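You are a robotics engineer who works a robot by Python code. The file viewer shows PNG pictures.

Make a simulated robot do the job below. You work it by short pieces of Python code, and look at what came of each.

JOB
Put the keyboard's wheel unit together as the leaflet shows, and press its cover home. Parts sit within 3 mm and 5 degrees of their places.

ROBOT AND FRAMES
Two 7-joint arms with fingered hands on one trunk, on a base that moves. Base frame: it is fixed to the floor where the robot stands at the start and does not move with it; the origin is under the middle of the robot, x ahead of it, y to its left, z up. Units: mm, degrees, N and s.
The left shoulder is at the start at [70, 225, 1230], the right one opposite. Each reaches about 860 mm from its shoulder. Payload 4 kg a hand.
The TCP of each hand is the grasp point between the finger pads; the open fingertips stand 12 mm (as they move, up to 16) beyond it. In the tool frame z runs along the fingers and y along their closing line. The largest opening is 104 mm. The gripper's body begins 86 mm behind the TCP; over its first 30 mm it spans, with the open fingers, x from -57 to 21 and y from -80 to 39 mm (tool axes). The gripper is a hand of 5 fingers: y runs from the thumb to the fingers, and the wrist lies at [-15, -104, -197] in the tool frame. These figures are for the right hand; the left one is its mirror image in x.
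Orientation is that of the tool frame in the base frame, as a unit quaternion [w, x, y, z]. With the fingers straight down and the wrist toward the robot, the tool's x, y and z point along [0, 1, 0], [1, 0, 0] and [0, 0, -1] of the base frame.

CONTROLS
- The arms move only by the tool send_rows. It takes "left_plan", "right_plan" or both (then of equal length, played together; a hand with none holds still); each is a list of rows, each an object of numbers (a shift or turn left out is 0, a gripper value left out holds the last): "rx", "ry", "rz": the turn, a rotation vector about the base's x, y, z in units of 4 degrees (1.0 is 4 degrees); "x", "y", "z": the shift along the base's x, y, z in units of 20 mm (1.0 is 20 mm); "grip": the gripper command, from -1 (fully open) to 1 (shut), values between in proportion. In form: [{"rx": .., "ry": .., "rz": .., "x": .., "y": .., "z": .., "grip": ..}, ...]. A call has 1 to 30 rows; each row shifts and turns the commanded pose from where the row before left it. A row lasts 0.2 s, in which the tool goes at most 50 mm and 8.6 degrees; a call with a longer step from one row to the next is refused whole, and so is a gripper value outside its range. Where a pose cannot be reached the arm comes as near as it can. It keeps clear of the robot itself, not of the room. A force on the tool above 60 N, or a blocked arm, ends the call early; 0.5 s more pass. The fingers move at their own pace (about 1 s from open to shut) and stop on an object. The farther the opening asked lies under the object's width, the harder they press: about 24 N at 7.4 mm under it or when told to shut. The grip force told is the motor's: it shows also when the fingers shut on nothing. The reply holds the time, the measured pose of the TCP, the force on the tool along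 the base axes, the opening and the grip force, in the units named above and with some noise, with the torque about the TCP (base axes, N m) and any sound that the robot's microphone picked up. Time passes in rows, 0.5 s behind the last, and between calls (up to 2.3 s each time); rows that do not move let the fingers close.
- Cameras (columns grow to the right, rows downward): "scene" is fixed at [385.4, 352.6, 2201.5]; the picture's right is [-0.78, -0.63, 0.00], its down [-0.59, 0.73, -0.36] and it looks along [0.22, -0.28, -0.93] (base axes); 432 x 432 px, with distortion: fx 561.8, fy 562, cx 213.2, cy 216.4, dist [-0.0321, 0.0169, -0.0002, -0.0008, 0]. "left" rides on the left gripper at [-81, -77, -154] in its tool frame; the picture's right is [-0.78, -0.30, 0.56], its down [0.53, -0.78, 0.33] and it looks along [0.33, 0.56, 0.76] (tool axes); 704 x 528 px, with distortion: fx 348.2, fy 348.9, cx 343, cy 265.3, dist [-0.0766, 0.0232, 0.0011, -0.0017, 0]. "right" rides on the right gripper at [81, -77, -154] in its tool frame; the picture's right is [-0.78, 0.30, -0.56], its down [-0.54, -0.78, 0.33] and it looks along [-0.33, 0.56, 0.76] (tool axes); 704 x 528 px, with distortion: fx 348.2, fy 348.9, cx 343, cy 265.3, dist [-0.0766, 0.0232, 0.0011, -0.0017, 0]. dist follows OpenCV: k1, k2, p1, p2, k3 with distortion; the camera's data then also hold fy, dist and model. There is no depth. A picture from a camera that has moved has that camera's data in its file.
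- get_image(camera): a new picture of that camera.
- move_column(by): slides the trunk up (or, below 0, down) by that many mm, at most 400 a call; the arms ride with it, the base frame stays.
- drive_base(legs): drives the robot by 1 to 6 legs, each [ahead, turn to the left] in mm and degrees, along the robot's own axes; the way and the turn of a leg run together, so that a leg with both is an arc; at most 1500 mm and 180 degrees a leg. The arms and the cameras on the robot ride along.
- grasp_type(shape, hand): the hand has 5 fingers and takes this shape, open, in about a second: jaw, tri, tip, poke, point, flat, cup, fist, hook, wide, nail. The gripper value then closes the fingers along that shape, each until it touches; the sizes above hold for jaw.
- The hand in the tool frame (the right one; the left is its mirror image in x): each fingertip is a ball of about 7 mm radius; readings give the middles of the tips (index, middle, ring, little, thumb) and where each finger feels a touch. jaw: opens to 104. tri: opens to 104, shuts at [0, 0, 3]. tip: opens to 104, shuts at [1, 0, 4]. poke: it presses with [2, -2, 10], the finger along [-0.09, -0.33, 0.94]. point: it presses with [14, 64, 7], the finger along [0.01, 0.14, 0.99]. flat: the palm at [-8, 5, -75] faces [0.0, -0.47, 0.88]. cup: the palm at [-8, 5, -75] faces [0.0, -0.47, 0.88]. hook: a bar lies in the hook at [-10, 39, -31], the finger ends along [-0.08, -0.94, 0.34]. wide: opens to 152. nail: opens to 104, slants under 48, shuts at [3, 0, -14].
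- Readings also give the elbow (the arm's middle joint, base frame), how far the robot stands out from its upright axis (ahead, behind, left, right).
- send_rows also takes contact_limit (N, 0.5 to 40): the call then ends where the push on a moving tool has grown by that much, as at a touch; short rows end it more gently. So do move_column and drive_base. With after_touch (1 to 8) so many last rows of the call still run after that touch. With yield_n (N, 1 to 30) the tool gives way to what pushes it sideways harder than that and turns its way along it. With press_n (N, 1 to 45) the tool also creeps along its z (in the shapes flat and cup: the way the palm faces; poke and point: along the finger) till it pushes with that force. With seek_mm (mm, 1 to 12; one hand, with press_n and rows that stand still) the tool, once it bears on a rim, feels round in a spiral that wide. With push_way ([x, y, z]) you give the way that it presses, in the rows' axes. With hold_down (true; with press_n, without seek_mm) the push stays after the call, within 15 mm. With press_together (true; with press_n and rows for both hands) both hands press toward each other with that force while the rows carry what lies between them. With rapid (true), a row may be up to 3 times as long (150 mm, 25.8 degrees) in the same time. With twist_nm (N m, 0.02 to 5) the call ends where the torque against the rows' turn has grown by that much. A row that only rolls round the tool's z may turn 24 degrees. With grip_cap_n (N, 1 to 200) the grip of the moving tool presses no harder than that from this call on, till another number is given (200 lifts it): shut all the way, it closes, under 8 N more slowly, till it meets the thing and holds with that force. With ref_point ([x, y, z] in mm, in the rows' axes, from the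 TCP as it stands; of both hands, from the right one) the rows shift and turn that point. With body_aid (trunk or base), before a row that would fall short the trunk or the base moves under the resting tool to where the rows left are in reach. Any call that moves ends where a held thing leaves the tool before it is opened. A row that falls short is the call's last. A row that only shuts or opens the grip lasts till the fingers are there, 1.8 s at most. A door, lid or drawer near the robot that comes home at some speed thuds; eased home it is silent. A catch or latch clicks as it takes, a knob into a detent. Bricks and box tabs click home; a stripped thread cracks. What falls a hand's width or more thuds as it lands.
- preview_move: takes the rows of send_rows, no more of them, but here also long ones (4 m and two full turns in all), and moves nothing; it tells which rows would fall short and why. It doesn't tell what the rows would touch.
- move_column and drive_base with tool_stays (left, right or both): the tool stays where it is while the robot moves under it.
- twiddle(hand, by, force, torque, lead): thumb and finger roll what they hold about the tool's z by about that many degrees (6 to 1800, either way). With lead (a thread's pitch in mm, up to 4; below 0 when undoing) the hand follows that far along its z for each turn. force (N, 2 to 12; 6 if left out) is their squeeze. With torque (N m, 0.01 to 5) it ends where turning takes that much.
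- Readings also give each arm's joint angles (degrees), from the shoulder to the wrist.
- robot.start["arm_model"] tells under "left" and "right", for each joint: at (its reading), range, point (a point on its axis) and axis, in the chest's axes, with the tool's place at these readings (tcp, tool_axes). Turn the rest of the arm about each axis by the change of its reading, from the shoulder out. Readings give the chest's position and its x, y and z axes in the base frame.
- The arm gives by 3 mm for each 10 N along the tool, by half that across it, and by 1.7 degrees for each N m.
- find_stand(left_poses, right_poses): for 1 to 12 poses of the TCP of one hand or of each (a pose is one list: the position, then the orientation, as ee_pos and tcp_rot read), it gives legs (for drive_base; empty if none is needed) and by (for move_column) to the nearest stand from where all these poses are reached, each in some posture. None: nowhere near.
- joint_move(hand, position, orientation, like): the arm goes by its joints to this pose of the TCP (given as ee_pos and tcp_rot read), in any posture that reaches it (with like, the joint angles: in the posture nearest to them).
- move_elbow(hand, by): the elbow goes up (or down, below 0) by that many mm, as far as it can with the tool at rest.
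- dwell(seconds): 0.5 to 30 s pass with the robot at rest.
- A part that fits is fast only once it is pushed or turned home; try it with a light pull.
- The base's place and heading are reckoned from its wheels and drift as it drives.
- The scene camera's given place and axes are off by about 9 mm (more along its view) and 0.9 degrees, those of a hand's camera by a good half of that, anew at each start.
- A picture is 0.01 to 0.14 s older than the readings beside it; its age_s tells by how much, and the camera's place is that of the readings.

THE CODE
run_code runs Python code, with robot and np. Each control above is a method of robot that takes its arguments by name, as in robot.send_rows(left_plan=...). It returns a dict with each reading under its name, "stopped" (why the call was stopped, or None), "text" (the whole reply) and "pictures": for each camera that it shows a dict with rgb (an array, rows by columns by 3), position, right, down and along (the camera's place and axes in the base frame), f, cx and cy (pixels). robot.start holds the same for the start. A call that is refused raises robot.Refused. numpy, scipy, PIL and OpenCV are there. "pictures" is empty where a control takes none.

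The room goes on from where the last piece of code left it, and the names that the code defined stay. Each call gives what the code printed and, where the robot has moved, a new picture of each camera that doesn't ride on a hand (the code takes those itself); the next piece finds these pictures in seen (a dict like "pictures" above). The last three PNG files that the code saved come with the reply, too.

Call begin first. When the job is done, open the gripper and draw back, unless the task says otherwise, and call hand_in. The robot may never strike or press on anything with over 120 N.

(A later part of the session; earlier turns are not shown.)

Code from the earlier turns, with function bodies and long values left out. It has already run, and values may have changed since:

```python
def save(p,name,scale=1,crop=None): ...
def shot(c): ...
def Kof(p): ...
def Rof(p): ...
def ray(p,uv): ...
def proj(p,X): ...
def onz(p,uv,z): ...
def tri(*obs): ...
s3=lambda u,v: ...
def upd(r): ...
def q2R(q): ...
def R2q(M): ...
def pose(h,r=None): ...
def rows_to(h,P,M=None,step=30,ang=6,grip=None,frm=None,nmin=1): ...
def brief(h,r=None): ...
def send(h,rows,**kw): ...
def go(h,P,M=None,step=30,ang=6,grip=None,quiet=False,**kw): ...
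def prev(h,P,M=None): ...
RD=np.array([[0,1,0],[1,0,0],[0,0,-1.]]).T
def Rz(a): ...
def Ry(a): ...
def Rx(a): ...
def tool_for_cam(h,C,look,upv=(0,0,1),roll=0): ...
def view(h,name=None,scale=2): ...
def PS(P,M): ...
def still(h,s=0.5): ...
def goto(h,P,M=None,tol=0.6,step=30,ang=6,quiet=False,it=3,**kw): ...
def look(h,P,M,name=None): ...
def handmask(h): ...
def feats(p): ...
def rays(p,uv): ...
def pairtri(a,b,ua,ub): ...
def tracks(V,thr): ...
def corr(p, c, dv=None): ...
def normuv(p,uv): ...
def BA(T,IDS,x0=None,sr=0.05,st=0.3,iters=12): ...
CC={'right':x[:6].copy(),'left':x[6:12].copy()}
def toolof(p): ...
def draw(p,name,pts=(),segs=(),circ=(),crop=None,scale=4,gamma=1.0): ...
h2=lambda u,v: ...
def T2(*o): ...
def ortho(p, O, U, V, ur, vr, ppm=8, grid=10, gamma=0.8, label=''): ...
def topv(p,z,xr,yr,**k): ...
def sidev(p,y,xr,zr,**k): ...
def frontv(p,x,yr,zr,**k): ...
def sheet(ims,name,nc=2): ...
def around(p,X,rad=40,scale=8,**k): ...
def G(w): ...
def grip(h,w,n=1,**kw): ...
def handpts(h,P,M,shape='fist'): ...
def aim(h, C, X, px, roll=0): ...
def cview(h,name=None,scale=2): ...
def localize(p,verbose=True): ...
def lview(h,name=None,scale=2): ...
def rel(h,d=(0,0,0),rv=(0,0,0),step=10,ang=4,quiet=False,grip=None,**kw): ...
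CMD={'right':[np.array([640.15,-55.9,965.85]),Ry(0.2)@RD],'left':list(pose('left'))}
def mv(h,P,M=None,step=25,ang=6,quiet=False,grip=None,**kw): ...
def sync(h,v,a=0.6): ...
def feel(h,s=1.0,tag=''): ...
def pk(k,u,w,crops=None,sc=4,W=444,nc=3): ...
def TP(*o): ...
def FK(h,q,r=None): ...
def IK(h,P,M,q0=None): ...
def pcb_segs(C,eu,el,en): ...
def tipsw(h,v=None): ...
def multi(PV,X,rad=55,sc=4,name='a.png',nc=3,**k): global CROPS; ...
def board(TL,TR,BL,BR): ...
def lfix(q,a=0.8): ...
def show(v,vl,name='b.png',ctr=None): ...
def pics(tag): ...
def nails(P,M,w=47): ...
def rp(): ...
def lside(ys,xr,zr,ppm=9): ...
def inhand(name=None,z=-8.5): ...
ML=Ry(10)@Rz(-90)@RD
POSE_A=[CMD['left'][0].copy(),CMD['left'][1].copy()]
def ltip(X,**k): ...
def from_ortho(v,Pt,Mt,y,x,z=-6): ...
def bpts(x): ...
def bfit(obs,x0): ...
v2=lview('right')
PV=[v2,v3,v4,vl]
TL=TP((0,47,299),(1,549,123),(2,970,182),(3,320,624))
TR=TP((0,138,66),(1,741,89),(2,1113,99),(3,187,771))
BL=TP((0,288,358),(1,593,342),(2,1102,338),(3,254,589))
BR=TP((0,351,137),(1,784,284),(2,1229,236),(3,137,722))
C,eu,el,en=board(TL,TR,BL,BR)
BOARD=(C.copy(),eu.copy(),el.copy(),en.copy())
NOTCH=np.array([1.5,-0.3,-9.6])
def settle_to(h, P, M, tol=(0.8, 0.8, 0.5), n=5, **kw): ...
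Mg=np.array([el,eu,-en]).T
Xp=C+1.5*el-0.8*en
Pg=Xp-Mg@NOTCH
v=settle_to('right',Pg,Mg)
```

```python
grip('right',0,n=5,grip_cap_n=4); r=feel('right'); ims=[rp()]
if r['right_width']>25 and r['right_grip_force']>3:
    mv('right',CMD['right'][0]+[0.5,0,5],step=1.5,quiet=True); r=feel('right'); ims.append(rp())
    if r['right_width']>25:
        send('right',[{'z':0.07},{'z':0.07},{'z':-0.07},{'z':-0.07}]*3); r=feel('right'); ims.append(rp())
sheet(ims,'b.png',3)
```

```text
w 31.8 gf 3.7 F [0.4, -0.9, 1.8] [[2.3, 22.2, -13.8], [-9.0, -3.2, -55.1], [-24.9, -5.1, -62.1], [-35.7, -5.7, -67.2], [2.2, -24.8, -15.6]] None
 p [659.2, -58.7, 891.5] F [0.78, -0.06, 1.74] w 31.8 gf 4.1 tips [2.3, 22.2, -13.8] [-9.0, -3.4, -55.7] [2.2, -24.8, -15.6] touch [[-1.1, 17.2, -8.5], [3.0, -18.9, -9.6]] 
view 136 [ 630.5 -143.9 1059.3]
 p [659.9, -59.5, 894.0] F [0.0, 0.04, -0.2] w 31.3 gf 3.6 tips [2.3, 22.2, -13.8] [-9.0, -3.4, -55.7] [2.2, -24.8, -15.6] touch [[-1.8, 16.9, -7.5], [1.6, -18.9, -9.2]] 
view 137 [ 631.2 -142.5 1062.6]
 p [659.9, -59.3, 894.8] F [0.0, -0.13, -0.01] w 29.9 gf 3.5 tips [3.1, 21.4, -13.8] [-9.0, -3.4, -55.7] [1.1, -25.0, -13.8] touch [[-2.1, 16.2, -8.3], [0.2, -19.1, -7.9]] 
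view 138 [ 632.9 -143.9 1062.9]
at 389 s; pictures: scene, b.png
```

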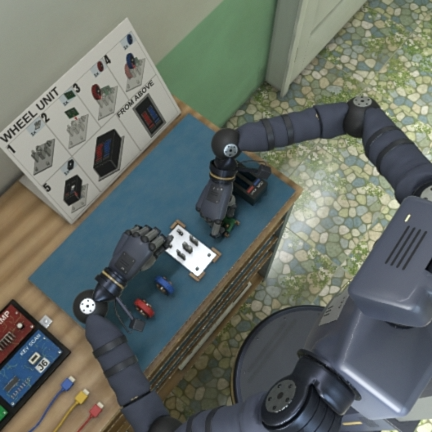

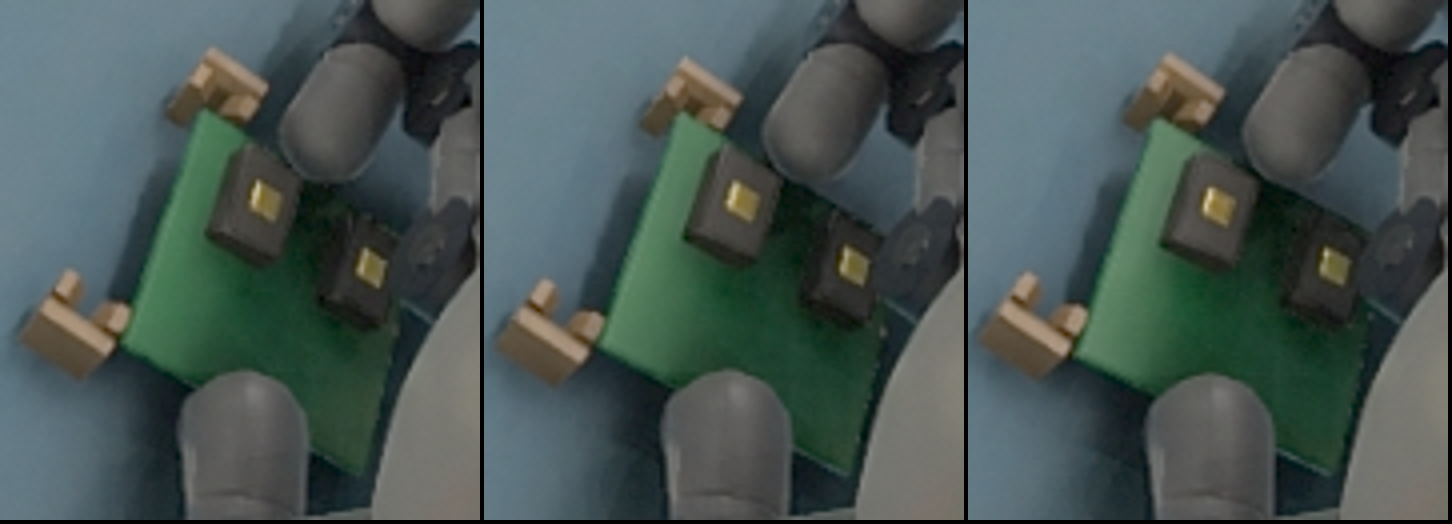

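```python
ims=[]
def held(h='right',wmin=25):
    r=feel(h,0.5); return (not r['stopped']) and r[h+'_width']>wmin
r=mv('right',[680,-56,894.5],Rz(99.6)@Rx(-4)@RD,step=4,ang=2.5); ok=not r['stopped'] and held(); ims.append(rp())
if ok: r=mv('right',[722,-52,894],Rz(90)@RD,step=8,ang=4); ok=not r['stopped'] and held(); ims.append(rp())
if ok: r=mv('right',[790,-42,894],RD,step=8,ang=6); ok=not r['stopped'] and held(); ims.append(rp())
sheet(ims,'b.png',3)
```

```text
right t 390.8 pos [679.7 -56.4 893.3] rv [-2.58 -3.32 99.83] F [0.7, -1.2, -0.4] T [-0.02, -0.02, -0.02] w 29.9 gf 4.0 stop None
    right_touch: [[-2.6, 15.7, -8.3], -, -, -, [0.2, -19.7, -8.5]]
 p [679.6, -56.2, 893.4] F [-0.14, 0.42, -0.09] w 29.9 gf 3.7 tips [3.1, 21.4, -13.8] [-9.0, -3.4, -55.7] [1.1, -25.0, -13.8] touch [[-2.5, 15.5, -7.7], [0.3, -20.8, -8.0]] 
view 139 [ 604.5 -148.4 1042.8]
right t 392.9 pos [721.3 -51.7 893.7] rv [ 0.18  0.18 89.89] F [-0.5, 0.3, -0.7] T [0.01, 0.0, 0.03] w 29.4 gf 4.5 stop None
    right_touch: [[-1.9, 16.9, -7.6], -, -, -, [1.9, -19.2, -6.8]]
 p [721.0, -51.9, 893.5] F [0.13, -0.13, -0.22] w 29.4 gf 3.5 tips [2.0, 20.6, -14.6] [-9.0, -3.4, -55.7] [2.7, -23.7, -13.9] touch [[-2.4, 17.5, -8.2], [1.3, -18.9, -7.0]] 
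view 140 [ 640.4 -128.5 1047.8]
right t 396.7 pos [788.2 -44.2 895.9] rv [ 0.32  0.   -0.32] F [0.0, 1.3, -0.4] T [0.01, -0.02, -0.02] w 30.7 gf 4.1 stop None
    right_touch: [[-2.2, 17.0, -7.8], -, -, -, [-1.1, -19.1, -7.8]]
  OFF by 3.419064199455717
 p [788.0, -44.1, 895.8] F [-0.12, 0.07, -0.24] w 30.7 gf 4.2 tips [2.0, 20.6, -14.6] [-9.0, -3.4, -55.7] [0.7, -25.2, -14.5] touch [[-1.7, 17.3, -8.0], [-0.4, -18.8, -8.1]] 
view 141 [ 712.1   38.  1049. ]
at 397 s; pictures: scene, b.png
```

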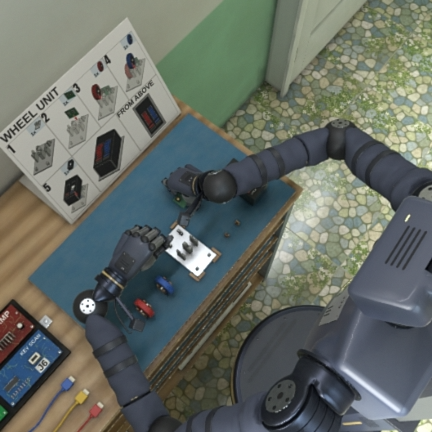

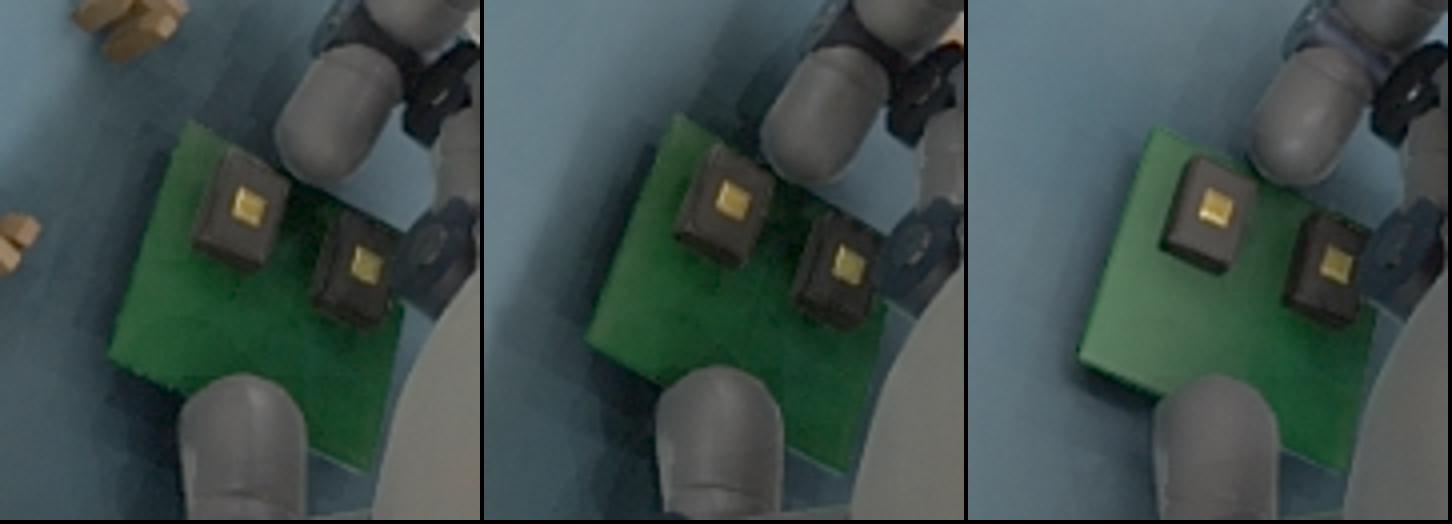

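```python
v=lview('right'); sync('right',v,0.8)
mv('right',[789,-43,892],RD,step=1.5,contact_limit=1.5); feel('right')
grip('right',44,n=3); r=feel('right')
if not r.get('right_touch') or not any(r['right_touch']):
    mv('right',CMD['right'][0]+[0,0,25],step=4)
    still('right'); v1=lview('right'); sync('right',v1)
    mv('right',[810,-60,935],Rz(50)@RD); still('right'); v2=lview('right'); sync('right',v2)
    mv('right',[830,-10,935],Rz(90)@RD); still('right'); v3=lview('right'); sync('right',v3)
    PV=[v1,v2,v3]; multi(PV,(788,-42,900))
```

```text
view 142 [ 712.1   38.  1049. ]
  loc n 231 inl 184 dv [-0.1   0.02  0.01 -0.22  0.02 -0.28] sd [0.14 0.17 0.2 ] | TCP [788.63 -43.03 894.35] rv [ 0.27 -0.06 -0.17]
  sync [-1.37 -1.03  0.35] [ 0.27 -0.06 -0.17]
right t 398.0 pos [788.5 -42.3 891.8] rv [0.   0.32 0.32] F [0.7, 0.7, 0.4] T [-0.01, 0.01, 0.01] w 30.7 gf 4.3 stop None
    right_touch: [[-1.1, 17.4, -6.9], -, -, -, [-0.9, -18.8, -8.2]]
 p [788.6, -42.4, 891.7] F [-0.13, 0.28, -0.05] w 30.7 gf 4.3 tips [2.0, 20.6, -14.6] [-9.0, -3.4, -55.7] [0.7, -25.2, -14.5] touch [[-1.9, 16.3, -8.0], [-1.0, -19.1, -8.2]] 
w 43.4 gf 0.1 F [-0.1, 0.3, -0.7] [[1.1, 29.1, -14.1], [-9.8, -4.2, -46.9], [-25.2, -6.2, -57.2], [-36.4, -7.3, -63.4], [0.9, -30.0, -15.6]] None
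 p [788.6, -42.4, 891.8] F [-0.34, -0.14, -0.21] w 43.4 gf 0.1 tips [1.1, 29.1, -14.1] [-9.8, -4.2, -46.9] [0.9, -30.0, -15.6] touch [] 
right t 403.4 pos [789.8 -42.3 916.5] rv [0.   0.32 0.4 ] F [0.3, 1.1, -0.6] T [0.01, 0.0, -0.01] w 43.4 gf 0.1 stop None
view 143 [ 713.    38.8 1071. ]
  loc n 272 inl 220 dv [ 0.01  0.07 -0.03 -0.57 -0.5  -0.31] sd [0.12 0.16 0.19] | TCP [789.05 -42.92 916.35] rv [-0.05  0.27  0.35]
  sync [ 0.05  0.08 -0.65] [-0.05  0.27  0.35]
right t 406.1 pos [809.9 -59.2 933.8] rv [-0.25 -0.08 49.76] F [0.0, 0.2, 0.7] T [-0.02, -0.05, 0.02] w 43.4 gf 0.0 stop None
view 144 [ 697.7  -65.2 1086.8]
  loc n 333 inl 277 dv [-0.01  0.05  0.08  0.03  0.42  0.38] sd [0.12 0.21 0.2 ] | TCP [810.28 -59.03 933.59] rv [-0.15 -0.21 49.72]
  sync [ 0.28  0.97 -1.41] [-0.05 -0.25 -0.28]
right t 408.5 pos [830.6 -11.2 934.7] rv [ 0.27 -0.09 90.34] F [0.0, -0.5, 0.5] T [-0.03, 0.0, -0.03] w 43.4 gf 0.1 stop None
view 145 [ 749.1  -88.2 1089.6]
  loc n 177 inl 133 dv [-0.01  0.09  0.07  0.5   0.75  0.02] sd [0.15 0.11 0.13] | TCP [830.54 -10.16 935.46] rv [ 0.09  0.05 90.28]
  sync [ 0.54 -0.16  0.46] [0.02 0.08 0.28]
at 409 s; pictures: scene, a.png
```

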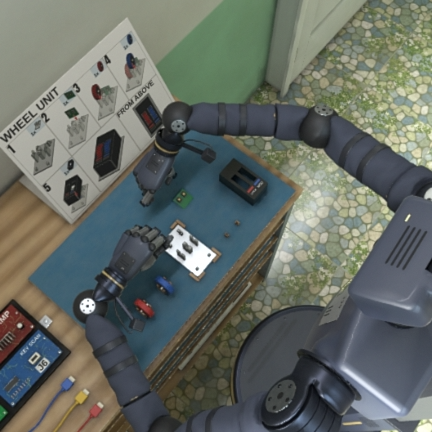

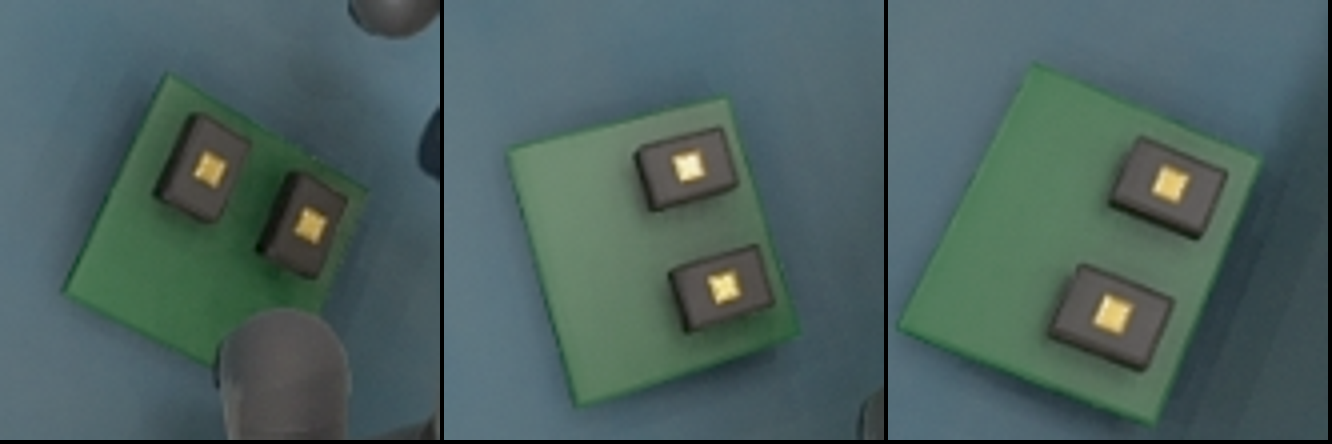

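```python
TL=TP((0,168,71),(1,728,96),(2,1263,158))
TR=TP((0,369,189),(1,800,334),(2,1157,424))
BL=TP((0,65,291),(1,507,148),(2,1034,63))
BR=TP((1,575,408),(2,898,327))
C,eu,el,en=board(TL,TR,BL,BR); BOARD=(C.copy(),eu.copy(),el.copy(),en.copy())
yaw=np.degrees(np.arctan2(eu[1],eu[0])); Mg=Rz(yaw)@Ry(-13)@Rz(90)@RD; NOTCH=np.array([1.8,-0.3,-10.2])
Xp=C+8*eu-0.8*en; print(Xp); Pg=Xp-Mg@NOTCH
grip('right',47,n=2)
mv('right',Pg-25*Mg[:,2],Mg,step=12); still('right'); v=lview('right'); sync('right',v,0.8)
mv('right',Pg-3*Mg[:,2],Mg,step=4,contact_limit=2); still('right'); v=lview('right'); sync('right',v)
mv('right',Pg,Mg,step=1.5,contact_limit=2)
v=settle_to('right',Pg,Mg,tol=(1,0.8,0.35),n=7); feel('right'); print('board in tool',v['tool'][1].T@(Xp-v['tool'][0]))
draw(v,'a.png',crop=(260,230,450,400),scale=5,gamma=0.6,segs=pcb_segs(*BOARD))
```

```text
[803.73 -24.27 901.69] [0.01 0.29 0.28]
[805.13 -63.68 902.01] [0.17 0.28 0.43]
[769.07 -25.5  893.92] [0.06 0.1  0.05]
[770.83 -64.84 892.09] [0.2 0.2]
39.43701440917944 39.417235301059605 35.53670378318827 35.72965892638229
[787.19 -44.57 897.43] [0.97 0.03 0.25] [-0.04  1.    0.02] [-0.25 -0.03  0.97] yaw 1.9863427404772394 pitch 14.382311080162973 roll 1.104253057625274
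[795.13 -44.28 898.64]
w 46.2 gf 0.0 F [-0.3, 0.3, 0.2] [[1.6, 30.6, -14.2], [-9.8, -4.2, -46.9], [-25.3, -6.6, -55.5], [-37.0, -8.5, -61.6], [1.1, -31.2, -14.1]] None
right t 410.9 pos [792.  -44.7 916. ] rv [-10.23 -10.59  91.17] F [-0.6, 0.5, -0.2] T [0.02, -0.02, 0.02] w 46.2 gf 0.1 stop None
  OFF by 3.0437543314519973
view 146 [ 678.8 -124.5 1044.7]
  loc n 161 inl 122 dv [ 0.02 -0.03 -0.03  1.23 -0.07  1.37] sd [0.12 0.1  0.12] | TCP [792.07 -44.34 914.54] rv [-10.09 -10.51  91.19]
  sync [-1.48 -0.31  1.07] [ 0.08 -0.07 -0.35]
right t 413.0 pos [798.3 -43.5 892.8] rv [-10.06 -10.42  91.65] F [0.8, -0.2, 1.1] T [0.03, -0.02, 0.0] w 46.2 gf 0.1 stop None
view 147 [ 687.2 -125.1 1023.7]
  loc n 110 inl 81 dv [-0.   -0.1   0.    0.56  0.29  0.19] sd [0.22 0.16 0.21] | TCP [799.09 -43.62 892.35] rv [-10.05 -10.56  91.68]
  sync [0.6  0.25 0.32] [ 0.08 -0.06  0.14]
right t 414.5 pos [800.1 -45.  887.8] rv [-10.15 -10.51  91.64] F [1.1, -0.5, -0.8] T [-0.01, 0.02, 0.0] w 46.2 gf 0.1 stop None
view 148 [ 688.  -123.6 1020. ]
   err tool [-0.52  0.55  1.01]
  sync [ 0.72  0.57 -0.86] [ 0.08 -0.07  0.14]
view 149 [ 687.1 -124.4 1021.3]
   err tool [ 0.34  0.68 -0.1 ]
 p [797.9, -42.0, 888.0] F [0.21, 0.28, -0.05] w 46.2 gf 0.0 tips [1.6, 30.6, -14.2] [-9.8, -4.2, -46.9] [1.1, -31.2, -14.1] touch [] 
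board in tool [  1.45  -0.96 -10.11]
at 417 s; pictures: scene, a.png
```

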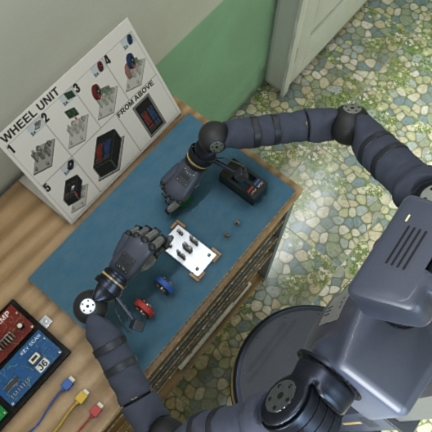

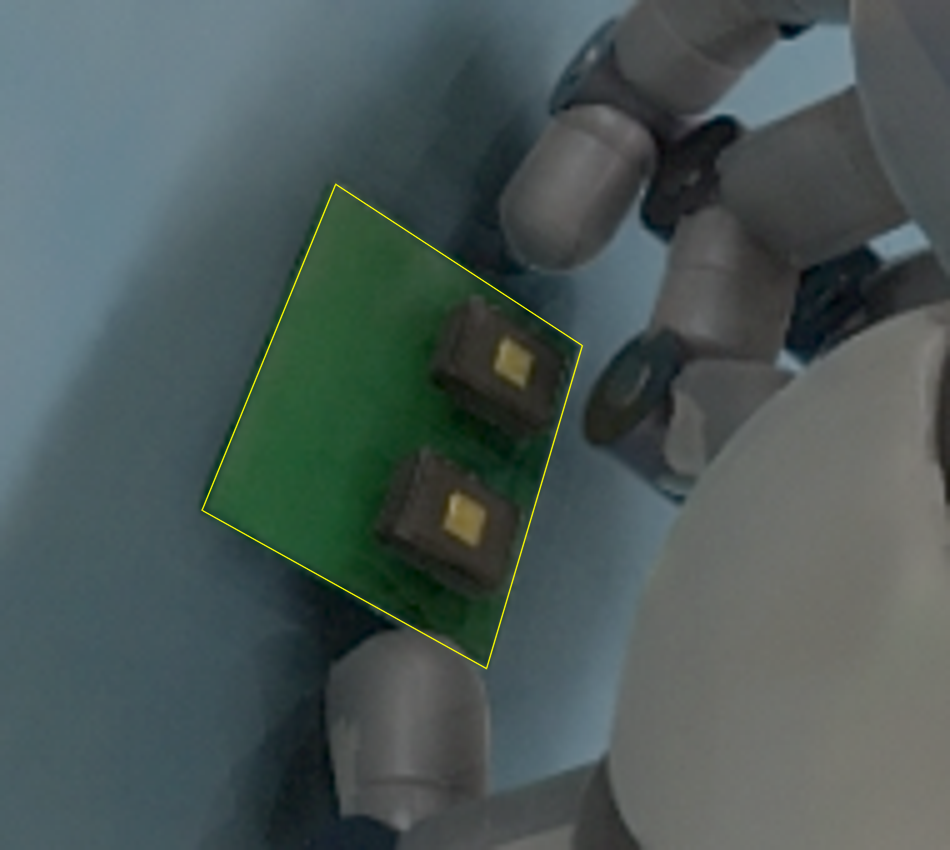

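```python
grip('right',0,n=5,grip_cap_n=4); r=feel('right'); ims=[rp()]
if r['right_width']>25 and r['right_grip_force']>3:
    mv('right',CMD['right'][0]+[0,0,6],step=1.5,quiet=True); r=feel('right'); ims.append(rp())
    if r['right_width']>25:
        send('right',[{'z':0.07},{'z':0.07},{'z':-0.07},{'z':-0.07}]*3); r=feel('right'); feel('right'); ims.append(rp())
sheet(ims,'b.png',3)
```

```text
w 33.9 gf 3.9 F [-0.2, 0.0, 2.2] [[1.6, 23.1, -13.6], [-9.1, -4.2, -55.6], [-25.1, -6.1, -62.1], [-37.3, -6.9, -66.1], [2.2, -26.5, -14.3]] None
 p [798.2, -42.5, 889.2] F [0.3, 0.67, 1.91] w 32.7 gf 4.2 tips [1.6, 23.1, -13.6] [-9.1, -4.2, -55.6] [1.7, -25.2, -15.4] touch [[0.0, 17.9, -9.1], [1.5, -21.6, -10.2]] 
view 150 [ 688.3 -124.4 1020.7]
 p [798.0, -43.7, 892.7] F [0.24, -0.02, -0.09] w 31.5 gf 4.0 tips [2.2, 21.8, -14.2] [-9.1, -4.2, -55.6] [2.1, -24.3, -14.9] touch [[-1.7, 17.0, -8.6], [2.9, -21.7, -8.8]] 
view 151 [ 685.9 -123.8 1027.4]
 p [798.3, -42.9, 894.5] F [0.02, 0.23, -0.06] w 31.5 gf 3.9 tips [2.2, 21.8, -14.2] [-9.1, -4.2, -55.6] [2.1, -24.3, -14.9] touch [[-1.0, 16.9, -8.9], [3.3, -21.9, -9.1]] 
 p [798.4, -42.9, 894.5] F [0.15, -0.09, -0.36] w 31.5 gf 3.9 tips [2.2, 21.8, -14.2] [-9.1, -4.2, -55.6] [2.1, -24.3, -14.9] touch [[-0.9, 16.7, -8.6], [3.2, -22.3, -8.3]] 
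view 152 [ 687.5 -124.9 1025. ]
at 427 s; pictures: scene, b.png
```

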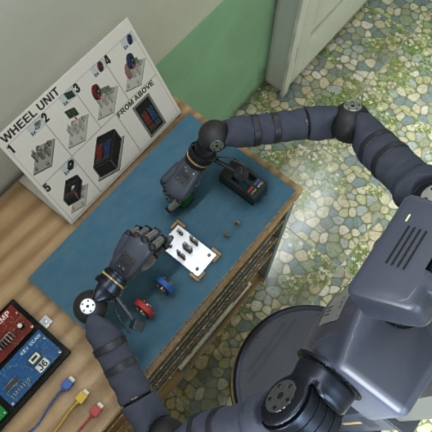

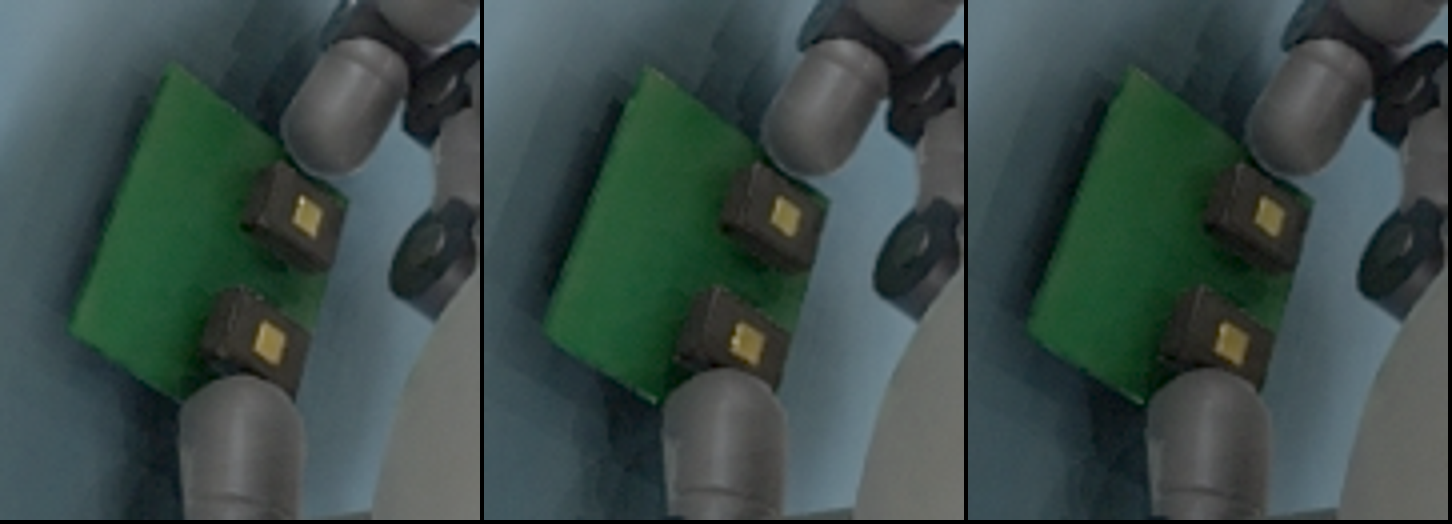

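```python
r=mv('right',CMD['right'][0]+[0,0,30],step=5)
if not r['stopped']: r=mv('right',[660,-56,930],Rz(-0.4)@Ry(-15)@Rz(90)@RD,step=12,ang=3)
for b,z in ((45,940),(70,948),(92,948)):
    if r['stopped']: break
    M=Rz(-0.4)@Ry(-b)@Rz(90)@RD; P=np.array([650.5,-55.5,z])
    r=mv('right',P,M,step=12,ang=3)
feel('right')
mv('left',*POSE_A); still('left'); vl=lview('left'); sync('left',vl)
a=inhand(z=-9.6)
sheet([a,sidev(vl,-38,(610,670),(888,965),ppm=8,grid=5,gamma=0.55,label='y-38')],'a.png',2)
```

```text
right t 428.2 pos [798.9 -43.6 925.1] rv [-10.15 -10.51  91.64] F [0.3, 0.4, -0.2] T [-0.01, 0.01, 0.01] w 31.5 gf 4.4 stop None
    right_touch: [[-1.4, 17.9, -8.9], -, -, -, [2.7, -22.2, -9.5]]
right t 431.0 pos [658.6 -58.6 929.8] rv [-11.81 -11.27  89.35] F [-0.5, 0.3, -0.3] T [0.0, -0.01, 0.01] w 31.5 gf 4.1 stop None
    right_touch: [[-1.2, 16.9, -9.2], -, -, -, [3.4, -21.4, -8.6]]
right t 433.4 pos [650.7 -54.  938.4] rv [-35.36 -34.62  84.86] F [1.0, 0.7, 0.2] T [0.02, -0.02, 0.04] w 31.5 gf 4.0 stop None
    right_touch: [[-2.3, 16.9, -9.5], -, -, -, [3.1, -21.9, -9.4]]
right t 435.6 pos [650.  -54.9 947. ] rv [-54.23 -54.04  77.32] F [-0.1, 0.5, -0.2] T [0.03, 0.01, 0.01] w 31.5 gf 4.1 stop None
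    right_touch: [[-1.0, 17.7, -8.6], -, -, -, [3.0, -23.0, -9.5]]
right t 437.5 pos [650.3 -55.3 948.2] rv [-70.96 -70.37  68.11] F [0.6, 0.5, -0.1] T [0.0, 0.0, 0.0] w 31.4 gf 4.0 stop None
    right_touch: [[-1.8, 16.7, -9.3], -, -, -, [2.4, -21.1, -8.8]]
 p [650.3, -55.3, 947.9] F [0.04, 0.16, -0.22] w 31.4 gf 3.8 tips [2.2, 21.8, -14.2] [-9.1, -4.2, -55.6] [2.1, -24.3, -14.9] touch [[-1.1, 16.3, -8.9], [2.8, -23.0, -8.8]] 
left t 439.3 pos [ 729.4   41.9 1007.9] rv [-42.55 -49.86 -82.66] F [1.1, -0.3, -0.4] T [0.03, -0.01, -0.01] w 96.1 gf 0.1 stop None
    right_touch: [[-1.1, 16.9, -8.8], -, -, -, [2.8, -21.9, -9.0]]
  OFF by 4.561118145066662
view 153 [ 645.   213.7 1014.9]
  loc n 87 inl 66 dv [ 0.03 -0.02 -0.01 -0.33  0.21  0.75] sd [0.16 0.26 0.23] | TCP [ 728.76   43.04 1008.87] rv [-42.46 -49.92 -82.69]
  sync [ 2.88 -1.16 -0.81] [ 0.01 -0.1   0.17]
view 154 [ 497.8 -129.4  862.2]
cam TCP [650.09 -53.66 947.99]
at 440 s; pictures: scene, a.png
```

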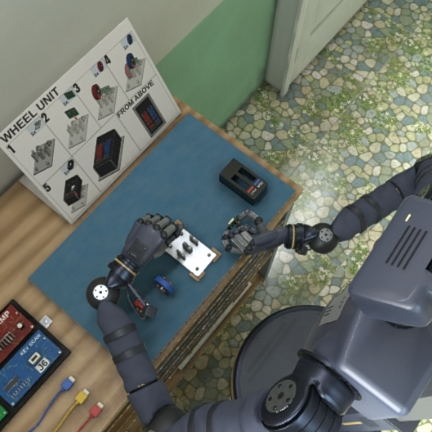

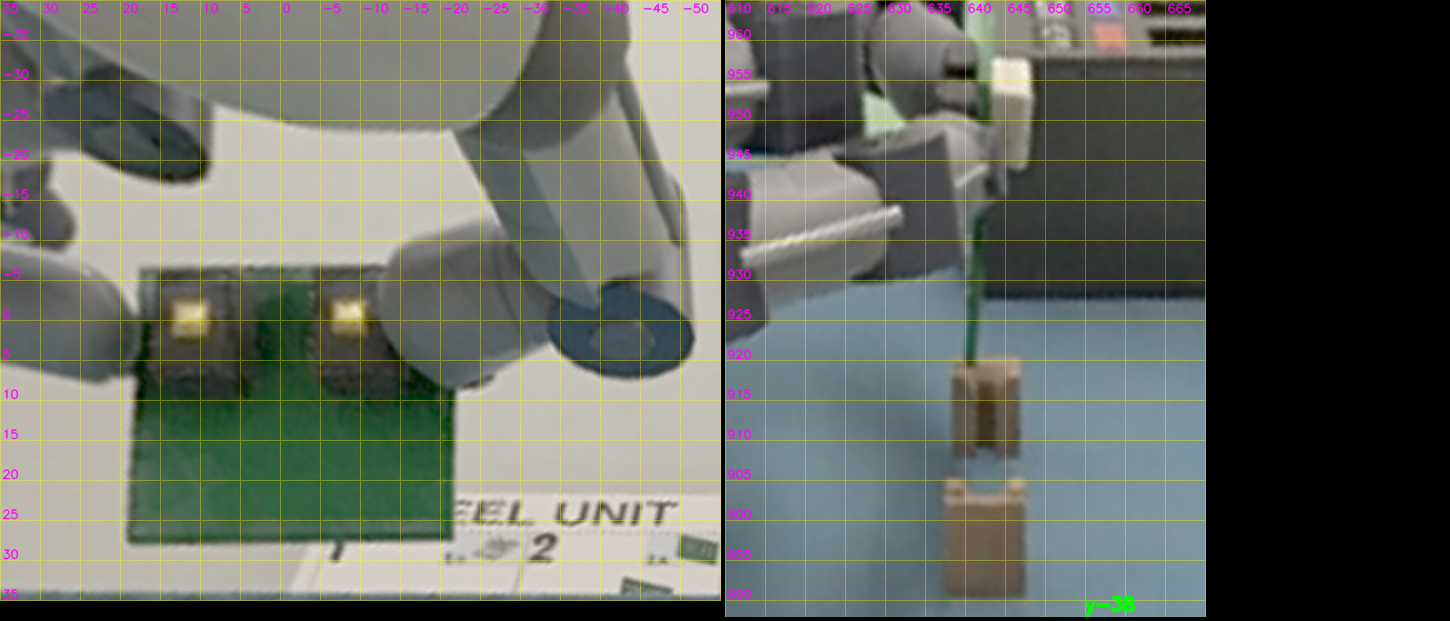

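```python
Mh=Rz(-0.4)@Ry(-93.5)@Rz(90)@RD
mv('right',CMD['right'][0]+[0.9,-1.2,-10.5],Mh,step=3,contact_limit=2); feel('right'); ims=lside((-38,),(600,660),(888,955),ppm=7)
r=mv('right',CMD['right'][0]+[0,0,-8],step=1.5,contact_limit=2); r=feel('right'); ims+=lside((-38,),(600,660),(888,955),ppm=7)
if not r['stopped'] and np.linalg.norm(r['right_mean force'])<1.8:
    r=mv('right',CMD['right'][0]+[0,0,-9],step=1.2,contact_limit=1.8); r=feel('right'); ims+=lside((-38,),(600,660),(888,955),ppm=7)
sheet(ims,'a.png',3)
```

```text
right t 440.9 pos [652.4 -55.7 938.4] rv [-72.13 -71.34  67.4 ] F [0.2, -0.8, -0.5] T [0.0, 0.03, 0.03] w 31.4 gf 3.7 stop None
    right_touch: [[-1.3, 17.2, -8.2], -, -, -, [3.4, -21.7, -8.6]]
 p [652.2, -55.7, 938.3] F [0.01, -0.06, -0.15] w 31.4 gf 4.2 tips [2.2, 21.8, -14.2] [-9.1, -4.2, -55.6] [2.1, -24.3, -14.9] touch [[-0.8, 16.9, -9.2], [2.4, -21.7, -9.1]] 
view 155 [ 645.1  213.7 1014.9]
right t 443.6 pos [651.8 -57.3 929.2] rv [-72.13 -71.34  67.4 ] F [-0.4, 0.0, -0.1] T [-0.03, -0.01, -0.02] w 31.4 gf 4.3 stop None
    right_touch: [[-1.6, 17.1, -8.4], -, -, -, [2.7, -21.9, -8.7]]
 p [651.6, -56.9, 929.4] F [-0.05, 0.23, 0.0] w 31.4 gf 4.0 tips [2.2, 21.8, -14.2] [-9.1, -4.2, -55.6] [2.1, -24.3, -14.9] touch [[-0.9, 16.6, -9.2], [2.2, -22.5, -8.7]] 
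view 156 [ 645.1  213.7 1014.9]
right t 447.3 pos [651.  -55.2 920.1] rv [-71.89 -71.3   67.36] F [0.2, -1.2, 0.6] T [0.03, 0.0, -0.02] w 31.2 gf 4.0 stop stopped in row 8 (right hand): the force on the tool changed by as much as was asked; the commanded pose now lies on the row's line, as far along as the tool got
    right_touch: [[-0.8, 17.0, -8.9], -, -, -, [1.7, -21.7, -9.3]]
['time_s: 447.3', 'left_ee_pos: [729.4, 42.2, 1008.0]']
 p [651.1, -55.2, 920.1] F [-0.17, -0.23, 0.83] w 31.2 gf 4.5 tips [2.2, 21.8, -14.2] [-9.1, -4.2, -55.6] [2.1, -24.3, -14.9] touch [[-0.5, 16.7, -9.0], [2.7, -22.5, -9.0]] 
view 157 [ 645.   213.7 1014.9]
at 448 s; pictures: scene, a.png
```

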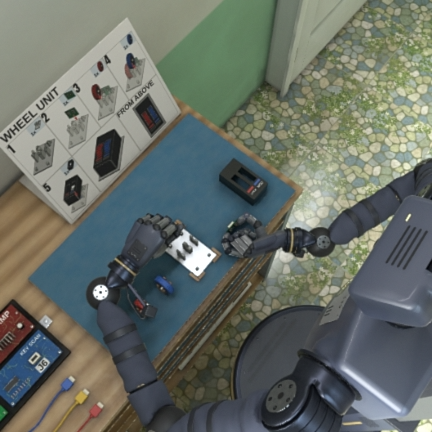

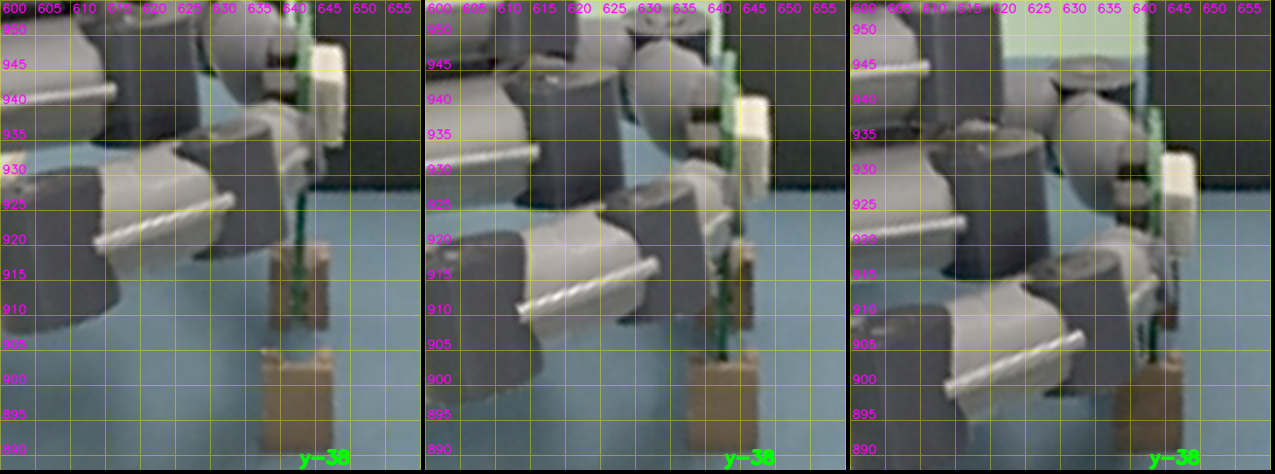

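```python
CMD['right']=[np.array([651.3,-55.6,920.3]),Mh]
r=upd(robot.grasp_type(shape='point',hand='left')); print(r['left_fingertips'])
LT=np.array([-14.4,62.8,-0.3])
ltip([690,0,1040]); ltip([642.2,-46,975],step=12); still('left'); v=lview('left'); sync('left',v,0.8)
ltip([642.2,-46,943],step=5,contact_limit=2); still('left'); v=lview('left'); sync('left',v); print(v['tool'][0]+v['tool'][1]@LT)
tp=v['tool'][0]+v['tool'][1]@LT
draw(v,'a.png',crop=(270,170,430,330),scale=5,gamma=0.6,pts=[tp],segs=[[(642.2,-38.2,893),(642.2,-38.2,929),(642.2,-78.2,929)],[tp,tp-[0,0,14]]])
```

```text
[[-14.1, 63.5, 0.1], [9.3, -8.5, -51.8], [24.5, -9.8, -60.3], [37.3, -10.8, -62.0], [-18.8, 32.7, -27.3]]
left t 452.5 pos [ 704.6   61.8 1037.9] rv [ -7.84   8.02 -89.75] F [0.9, 0.1, 0.1] T [0.0, 0.02, 0.0] w 96.2 gf 0.0 stop None
    right_touch: [[0.6, 16.5, -9.0], -, -, -, [2.2, -21.6, -9.6]]
left t 454.7 pos [658.3  16.6 971.7] rv [ -7.84   8.02 -89.75] F [0.3, 0.5, -0.4] T [-0.02, 0.01, 0.0] w 96.2 gf 0.1 stop None
    right_touch: [[0.0, 16.8, -9.0], -, -, -, [2.3, -21.1, -9.0]]
view 158 [ 607.    94.2 1136.8]
  loc n 9 inl 6 dv [-0.02 -0.02 -0.03 -0.03 -0.47  0.31] sd [0.25 0.28 0.47] | TCP [659.4   17.18 970.66] rv [ -7.82   7.9  -89.67]
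  sync [ 3.07  0.38 -1.54] [0.06 0.01 0.08]
left t 457.1 pos [655.7  17.8 941.7] rv [ -7.84   8.02 -89.75] F [0.2, 0.0, -0.4] T [0.0, 0.05, -0.01] w 96.2 gf 0.1 stop None
    right_touch: [[-0.3, 16.9, -9.4], -, -, -, [2.3, -21.6, -8.9]]
view 159 [ 601.4   94.3 1107.7]
  loc n 10 inl 6 dv [ 0.03  0.02  0.    0.99 -0.07 -0.29] sd [0.21 0.24 0.36] | TCP [654.78  17.73 940.93] rv [ -7.9    7.93 -89.54]
  sync [-1.55  0.93  0.72] [0.04 0.08 0.21]
[640.88 -45.12 943.7 ]
at 458 s; pictures: scene, a.png
```

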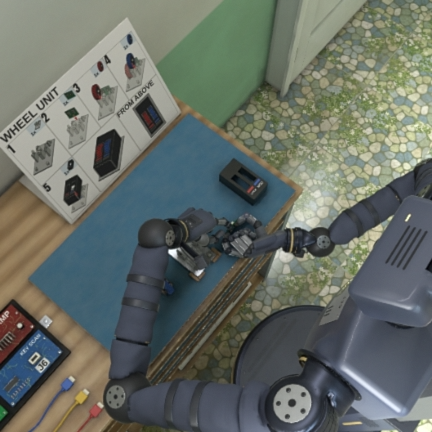

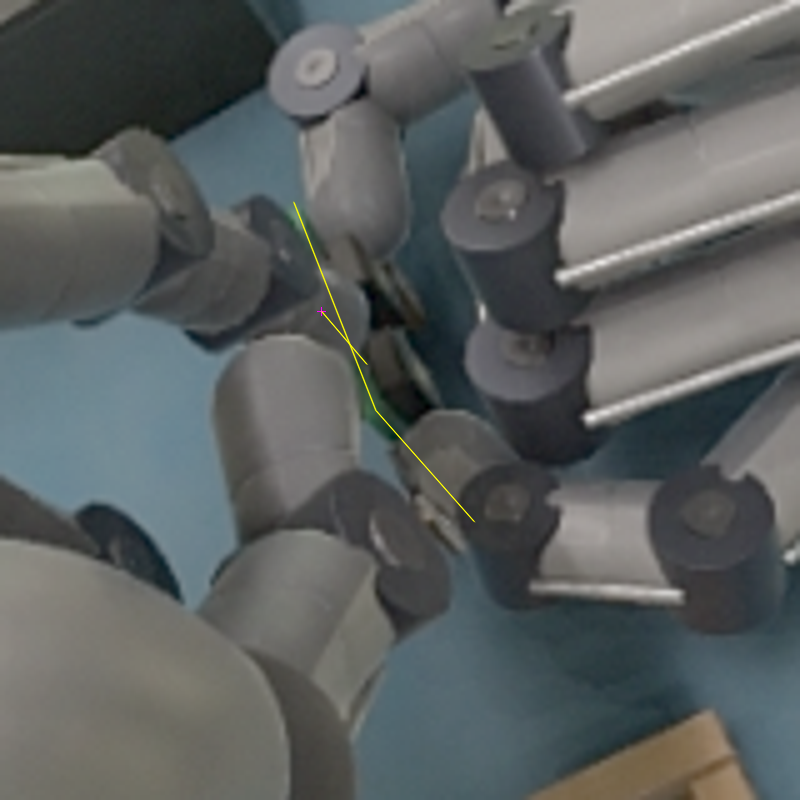

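```python
ltip([642.3,-46,939],step=2,contact_limit=1.5,quiet=True)
r=ltip([642.3,-46,932],step=0.8,contact_limit=1.8); r=feel('left'); print('   R',r['right_mean force'],r.get('right_touch'))
v=lview('left'); tp=v['tool'][0]+v['tool'][1]@LT; print(tp)
draw(v,'a.png',crop=(270,170,430,330),scale=5,gamma=0.6,pts=[tp],segs=[[(642.2,-38.2,893),(642.2,-38.2,929),(642.2,-78.2,929)]])
```

```text
left t 461.4 pos [655.1  14.8 931.1] rv [ -8.02   7.84 -89.63] F [0.4, 0.7, 0.4] T [-0.04, 0.0, -0.05] w 0.1 gf 0.1 stop stopped in row 9 (left hand): the force on the tool changed by as much as was asked; the commanded pose now lies on the row's line, as far along as the tool got
    left_touch: [[-13.5, 64.3, 4.7], -, -, -, -]
    right_touch: [[0.1, 16.8, -9.4], -, -, -, [2.8, -22.2, -9.2]]
['time_s: 461.4', 'left_ee_pos: [655.1, 14.8, 931.1]']
 p [655.1, 14.5, 931.5] F [0.21, 0.47, 1.33] w 0.1 gf 0.1 tips [-13.9, 63.2, -0.1] [9.8, -6.6, -56.8] [-18.2, 29.8, -26.9] touch [[-13.5, 62.7, 6.6]] 
   R [-0.32, -0.17, 0.45] [[0.4, 17.8, -9.0], None, None, None, [2.7, -22.3, -8.5]]
view 160 [ 603.    93.3 1097.3]
few matches 7
[641.42 -46.66 934.09]
at 462 s; pictures: scene, a.png
```

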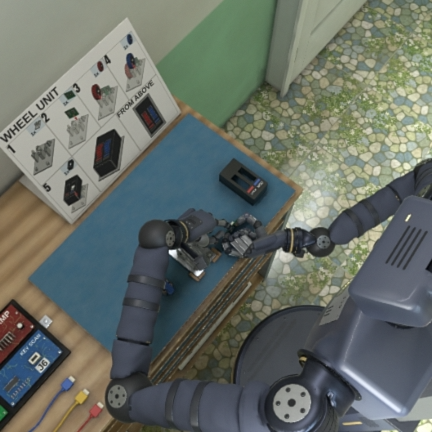

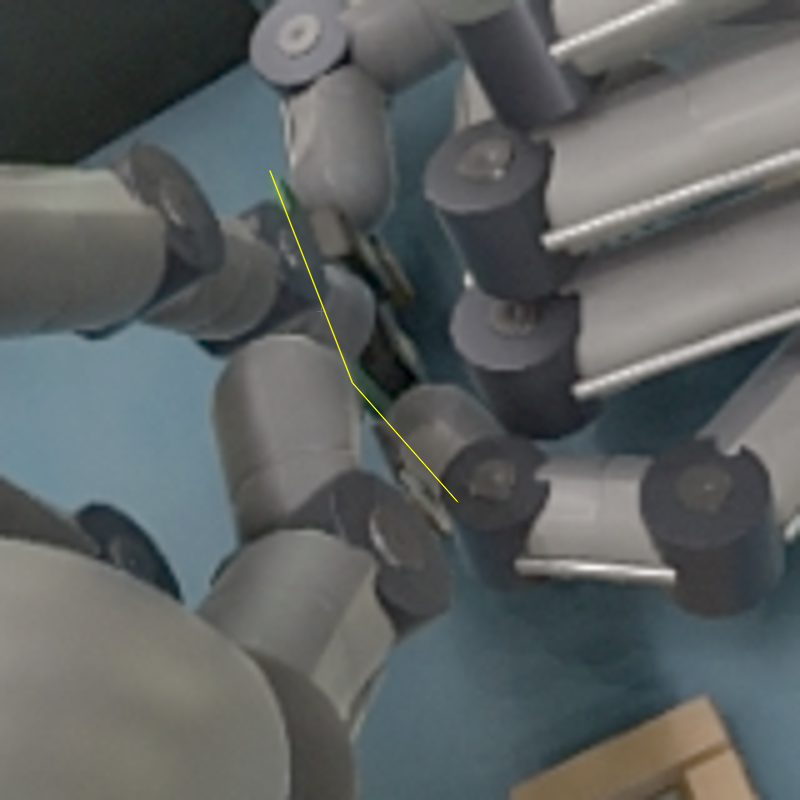

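```python
CMD['left']=[np.array([655.3,15.0,931.3]),ML]
mv('left',CMD['left'][0]+[0,0,-1],quiet=True); feel('left')
grip('right',47,n=5); r=feel('right'); print('   L',r['left_mean force'],r.get('left_touch'))
mv('right',CMD['right'][0]+[0,-2,0.5],step=1,quiet=True); r=feel('right'); print('   L',r['left_mean force'],r.get('left_touch'))
v=corr(view('left'),CC['left'])
draw(v,'a.png',crop=(270,170,430,330),scale=5,gamma=0.6)
```

```text
p [655.7, 15.1, 929.8] F [0.13, -0.51, 1.74] w 95.9 gf 0.0 tips [-13.9, 61.6, -1.4] [9.8, -6.6, -56.8] [-18.2, 29.8, -26.9] touch [[-12.4, 65.0, 5.3]] 
w 46.6 gf 0.1 F [-0.3, 0.2, -0.2] [[0.7, 29.8, -14.8], [-8.5, -3.6, -47.1], [-24.6, -7.8, -55.0], [-37.5, -9.2, -61.8], [0.7, -31.0, -14.6]] None
 p [651.0, -55.2, 920.1] F [-0.13, -0.2, 0.2] w 46.6 gf 0.0 tips [0.7, 29.8, -14.8] [-8.5, -3.6, -47.1] [0.7, -31.0, -14.6] touch [] 
   L [0.03, -0.24, 2.83] [[-12.5, 64.0, 5.2], None, None, None, None]
 p [651.7, -56.9, 920.5] F [-0.12, 0.03, 0.13] w 46.6 gf 0.0 tips [0.7, 29.8, -14.8] [-8.5, -3.6, -47.1] [0.7, -31.0, -14.6] touch [] 
   L [0.03, -0.31, 2.45] [[-11.2, 65.6, 5.2], None, None, None, None]
view 161 [ 602.8   94.  1095.4]
at 469 s; pictures: scene, a.png
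```

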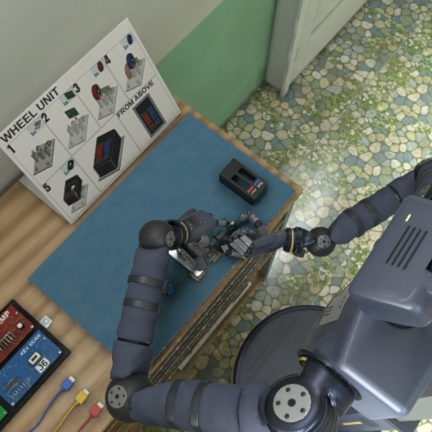

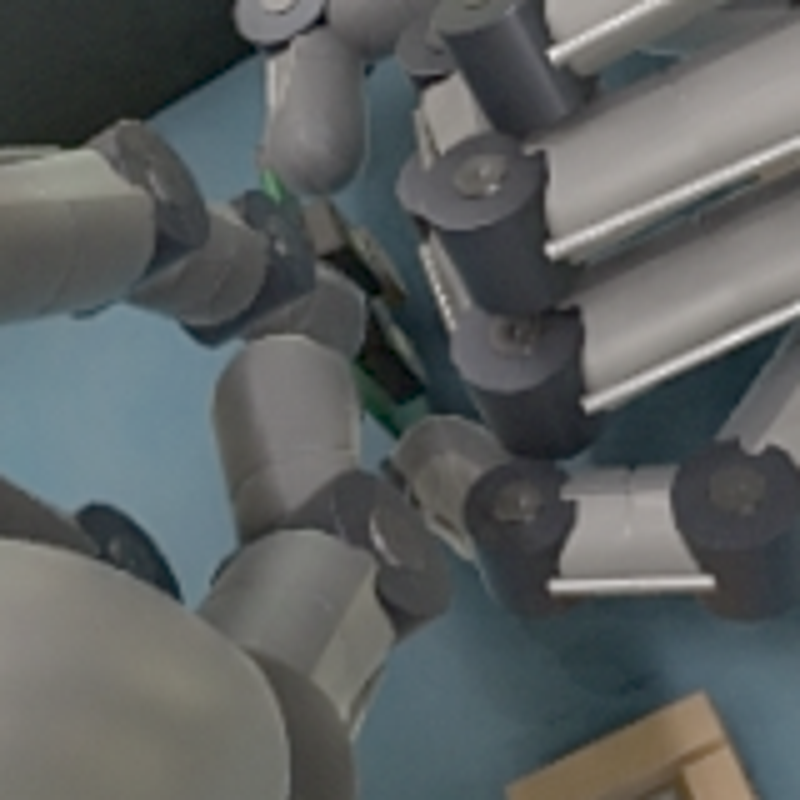

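```python
r=mv('right',CMD['right'][0]+[-25,0,3],step=3,contact_limit=2); r=feel('right')
if not r['stopped'] and not any(r.get('right_touch') or []):
    mv('left',CMD['left'][0]+[0,0,8],step=2); mv('left',CMD['left'][0]+[25,40,70],step=15)
    mv('right',CMD['right'][0]+[-10,0,60],step=12)
    r=upd(robot.grasp_type(shape='fist',hand='left'))
    mv('left',POSE_A[0]+[0,15,0],POSE_A[1]); still('left'); vl=lview('left'); sync('left',vl)
    sheet([sidev(vl,-58,(610,670),(885,945),ppm=9,grid=5,gamma=0.55)],'a.png',1)
```

```text
right t 470.8 pos [626.8 -59.  923.5] rv [-72.13 -71.34  67.4 ] F [0.0, -0.4, 0.3] T [-0.04, 0.03, -0.01] w 46.6 gf 0.1 stop None
    left_touch: [[-12.8, 63.3, 5.0], -, -, -, -]
 p [626.7, -59.1, 923.4] F [0.02, 0.24, -0.03] w 46.6 gf 0.0 tips [0.7, 29.8, -14.8] [-8.5, -3.6, -47.1] [0.7, -31.0, -14.6] touch [] 
left t 472.8 pos [656.4  17.5 936.9] rv [ -7.67   7.67 -90.22] F [0.2, 0.6, 1.2] T [-0.01, 0.01, 0.03] w 96.1 gf 0.1 stop None
  OFF by 3.069201850644559
left t 474.4 pos [ 680.7   56.6 1008.7] rv [ -7.66   7.66 -89.99] F [0.2, -0.3, 0.8] T [-0.07, 0.01, 0.02] w 96.1 gf 0.1 stop None
right t 476.1 pos [615.8 -59.6 985.8] rv [-72.13 -71.34  67.4 ] F [-0.5, -0.3, 0.7] T [-0.01, 0.02, 0.04] w 46.6 gf 0.2 stop None
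left t 480.3 pos [ 725.9   61.4 1008.7] rv [-42.29 -50.35 -82.61] F [-0.6, 0.3, -0.1] T [-0.01, -0.03, 0.0] w 0.0 gf 0.1 stop None
view 162 [ 641.6  232.4 1013.5]
  loc n 80 inl 57 dv [ 0.04 -0.05 -0.08 -0.25 -1.08  1.1 ] sd [0.42 0.32 0.38] | TCP [ 725.83   60.61 1008.6 ] rv [-42.37 -50.24 -82.63]
  sync [-0.05  1.41 -1.07] [-0.15 -0.31  0.29]
at 481 s; pictures: scene, a.png
```

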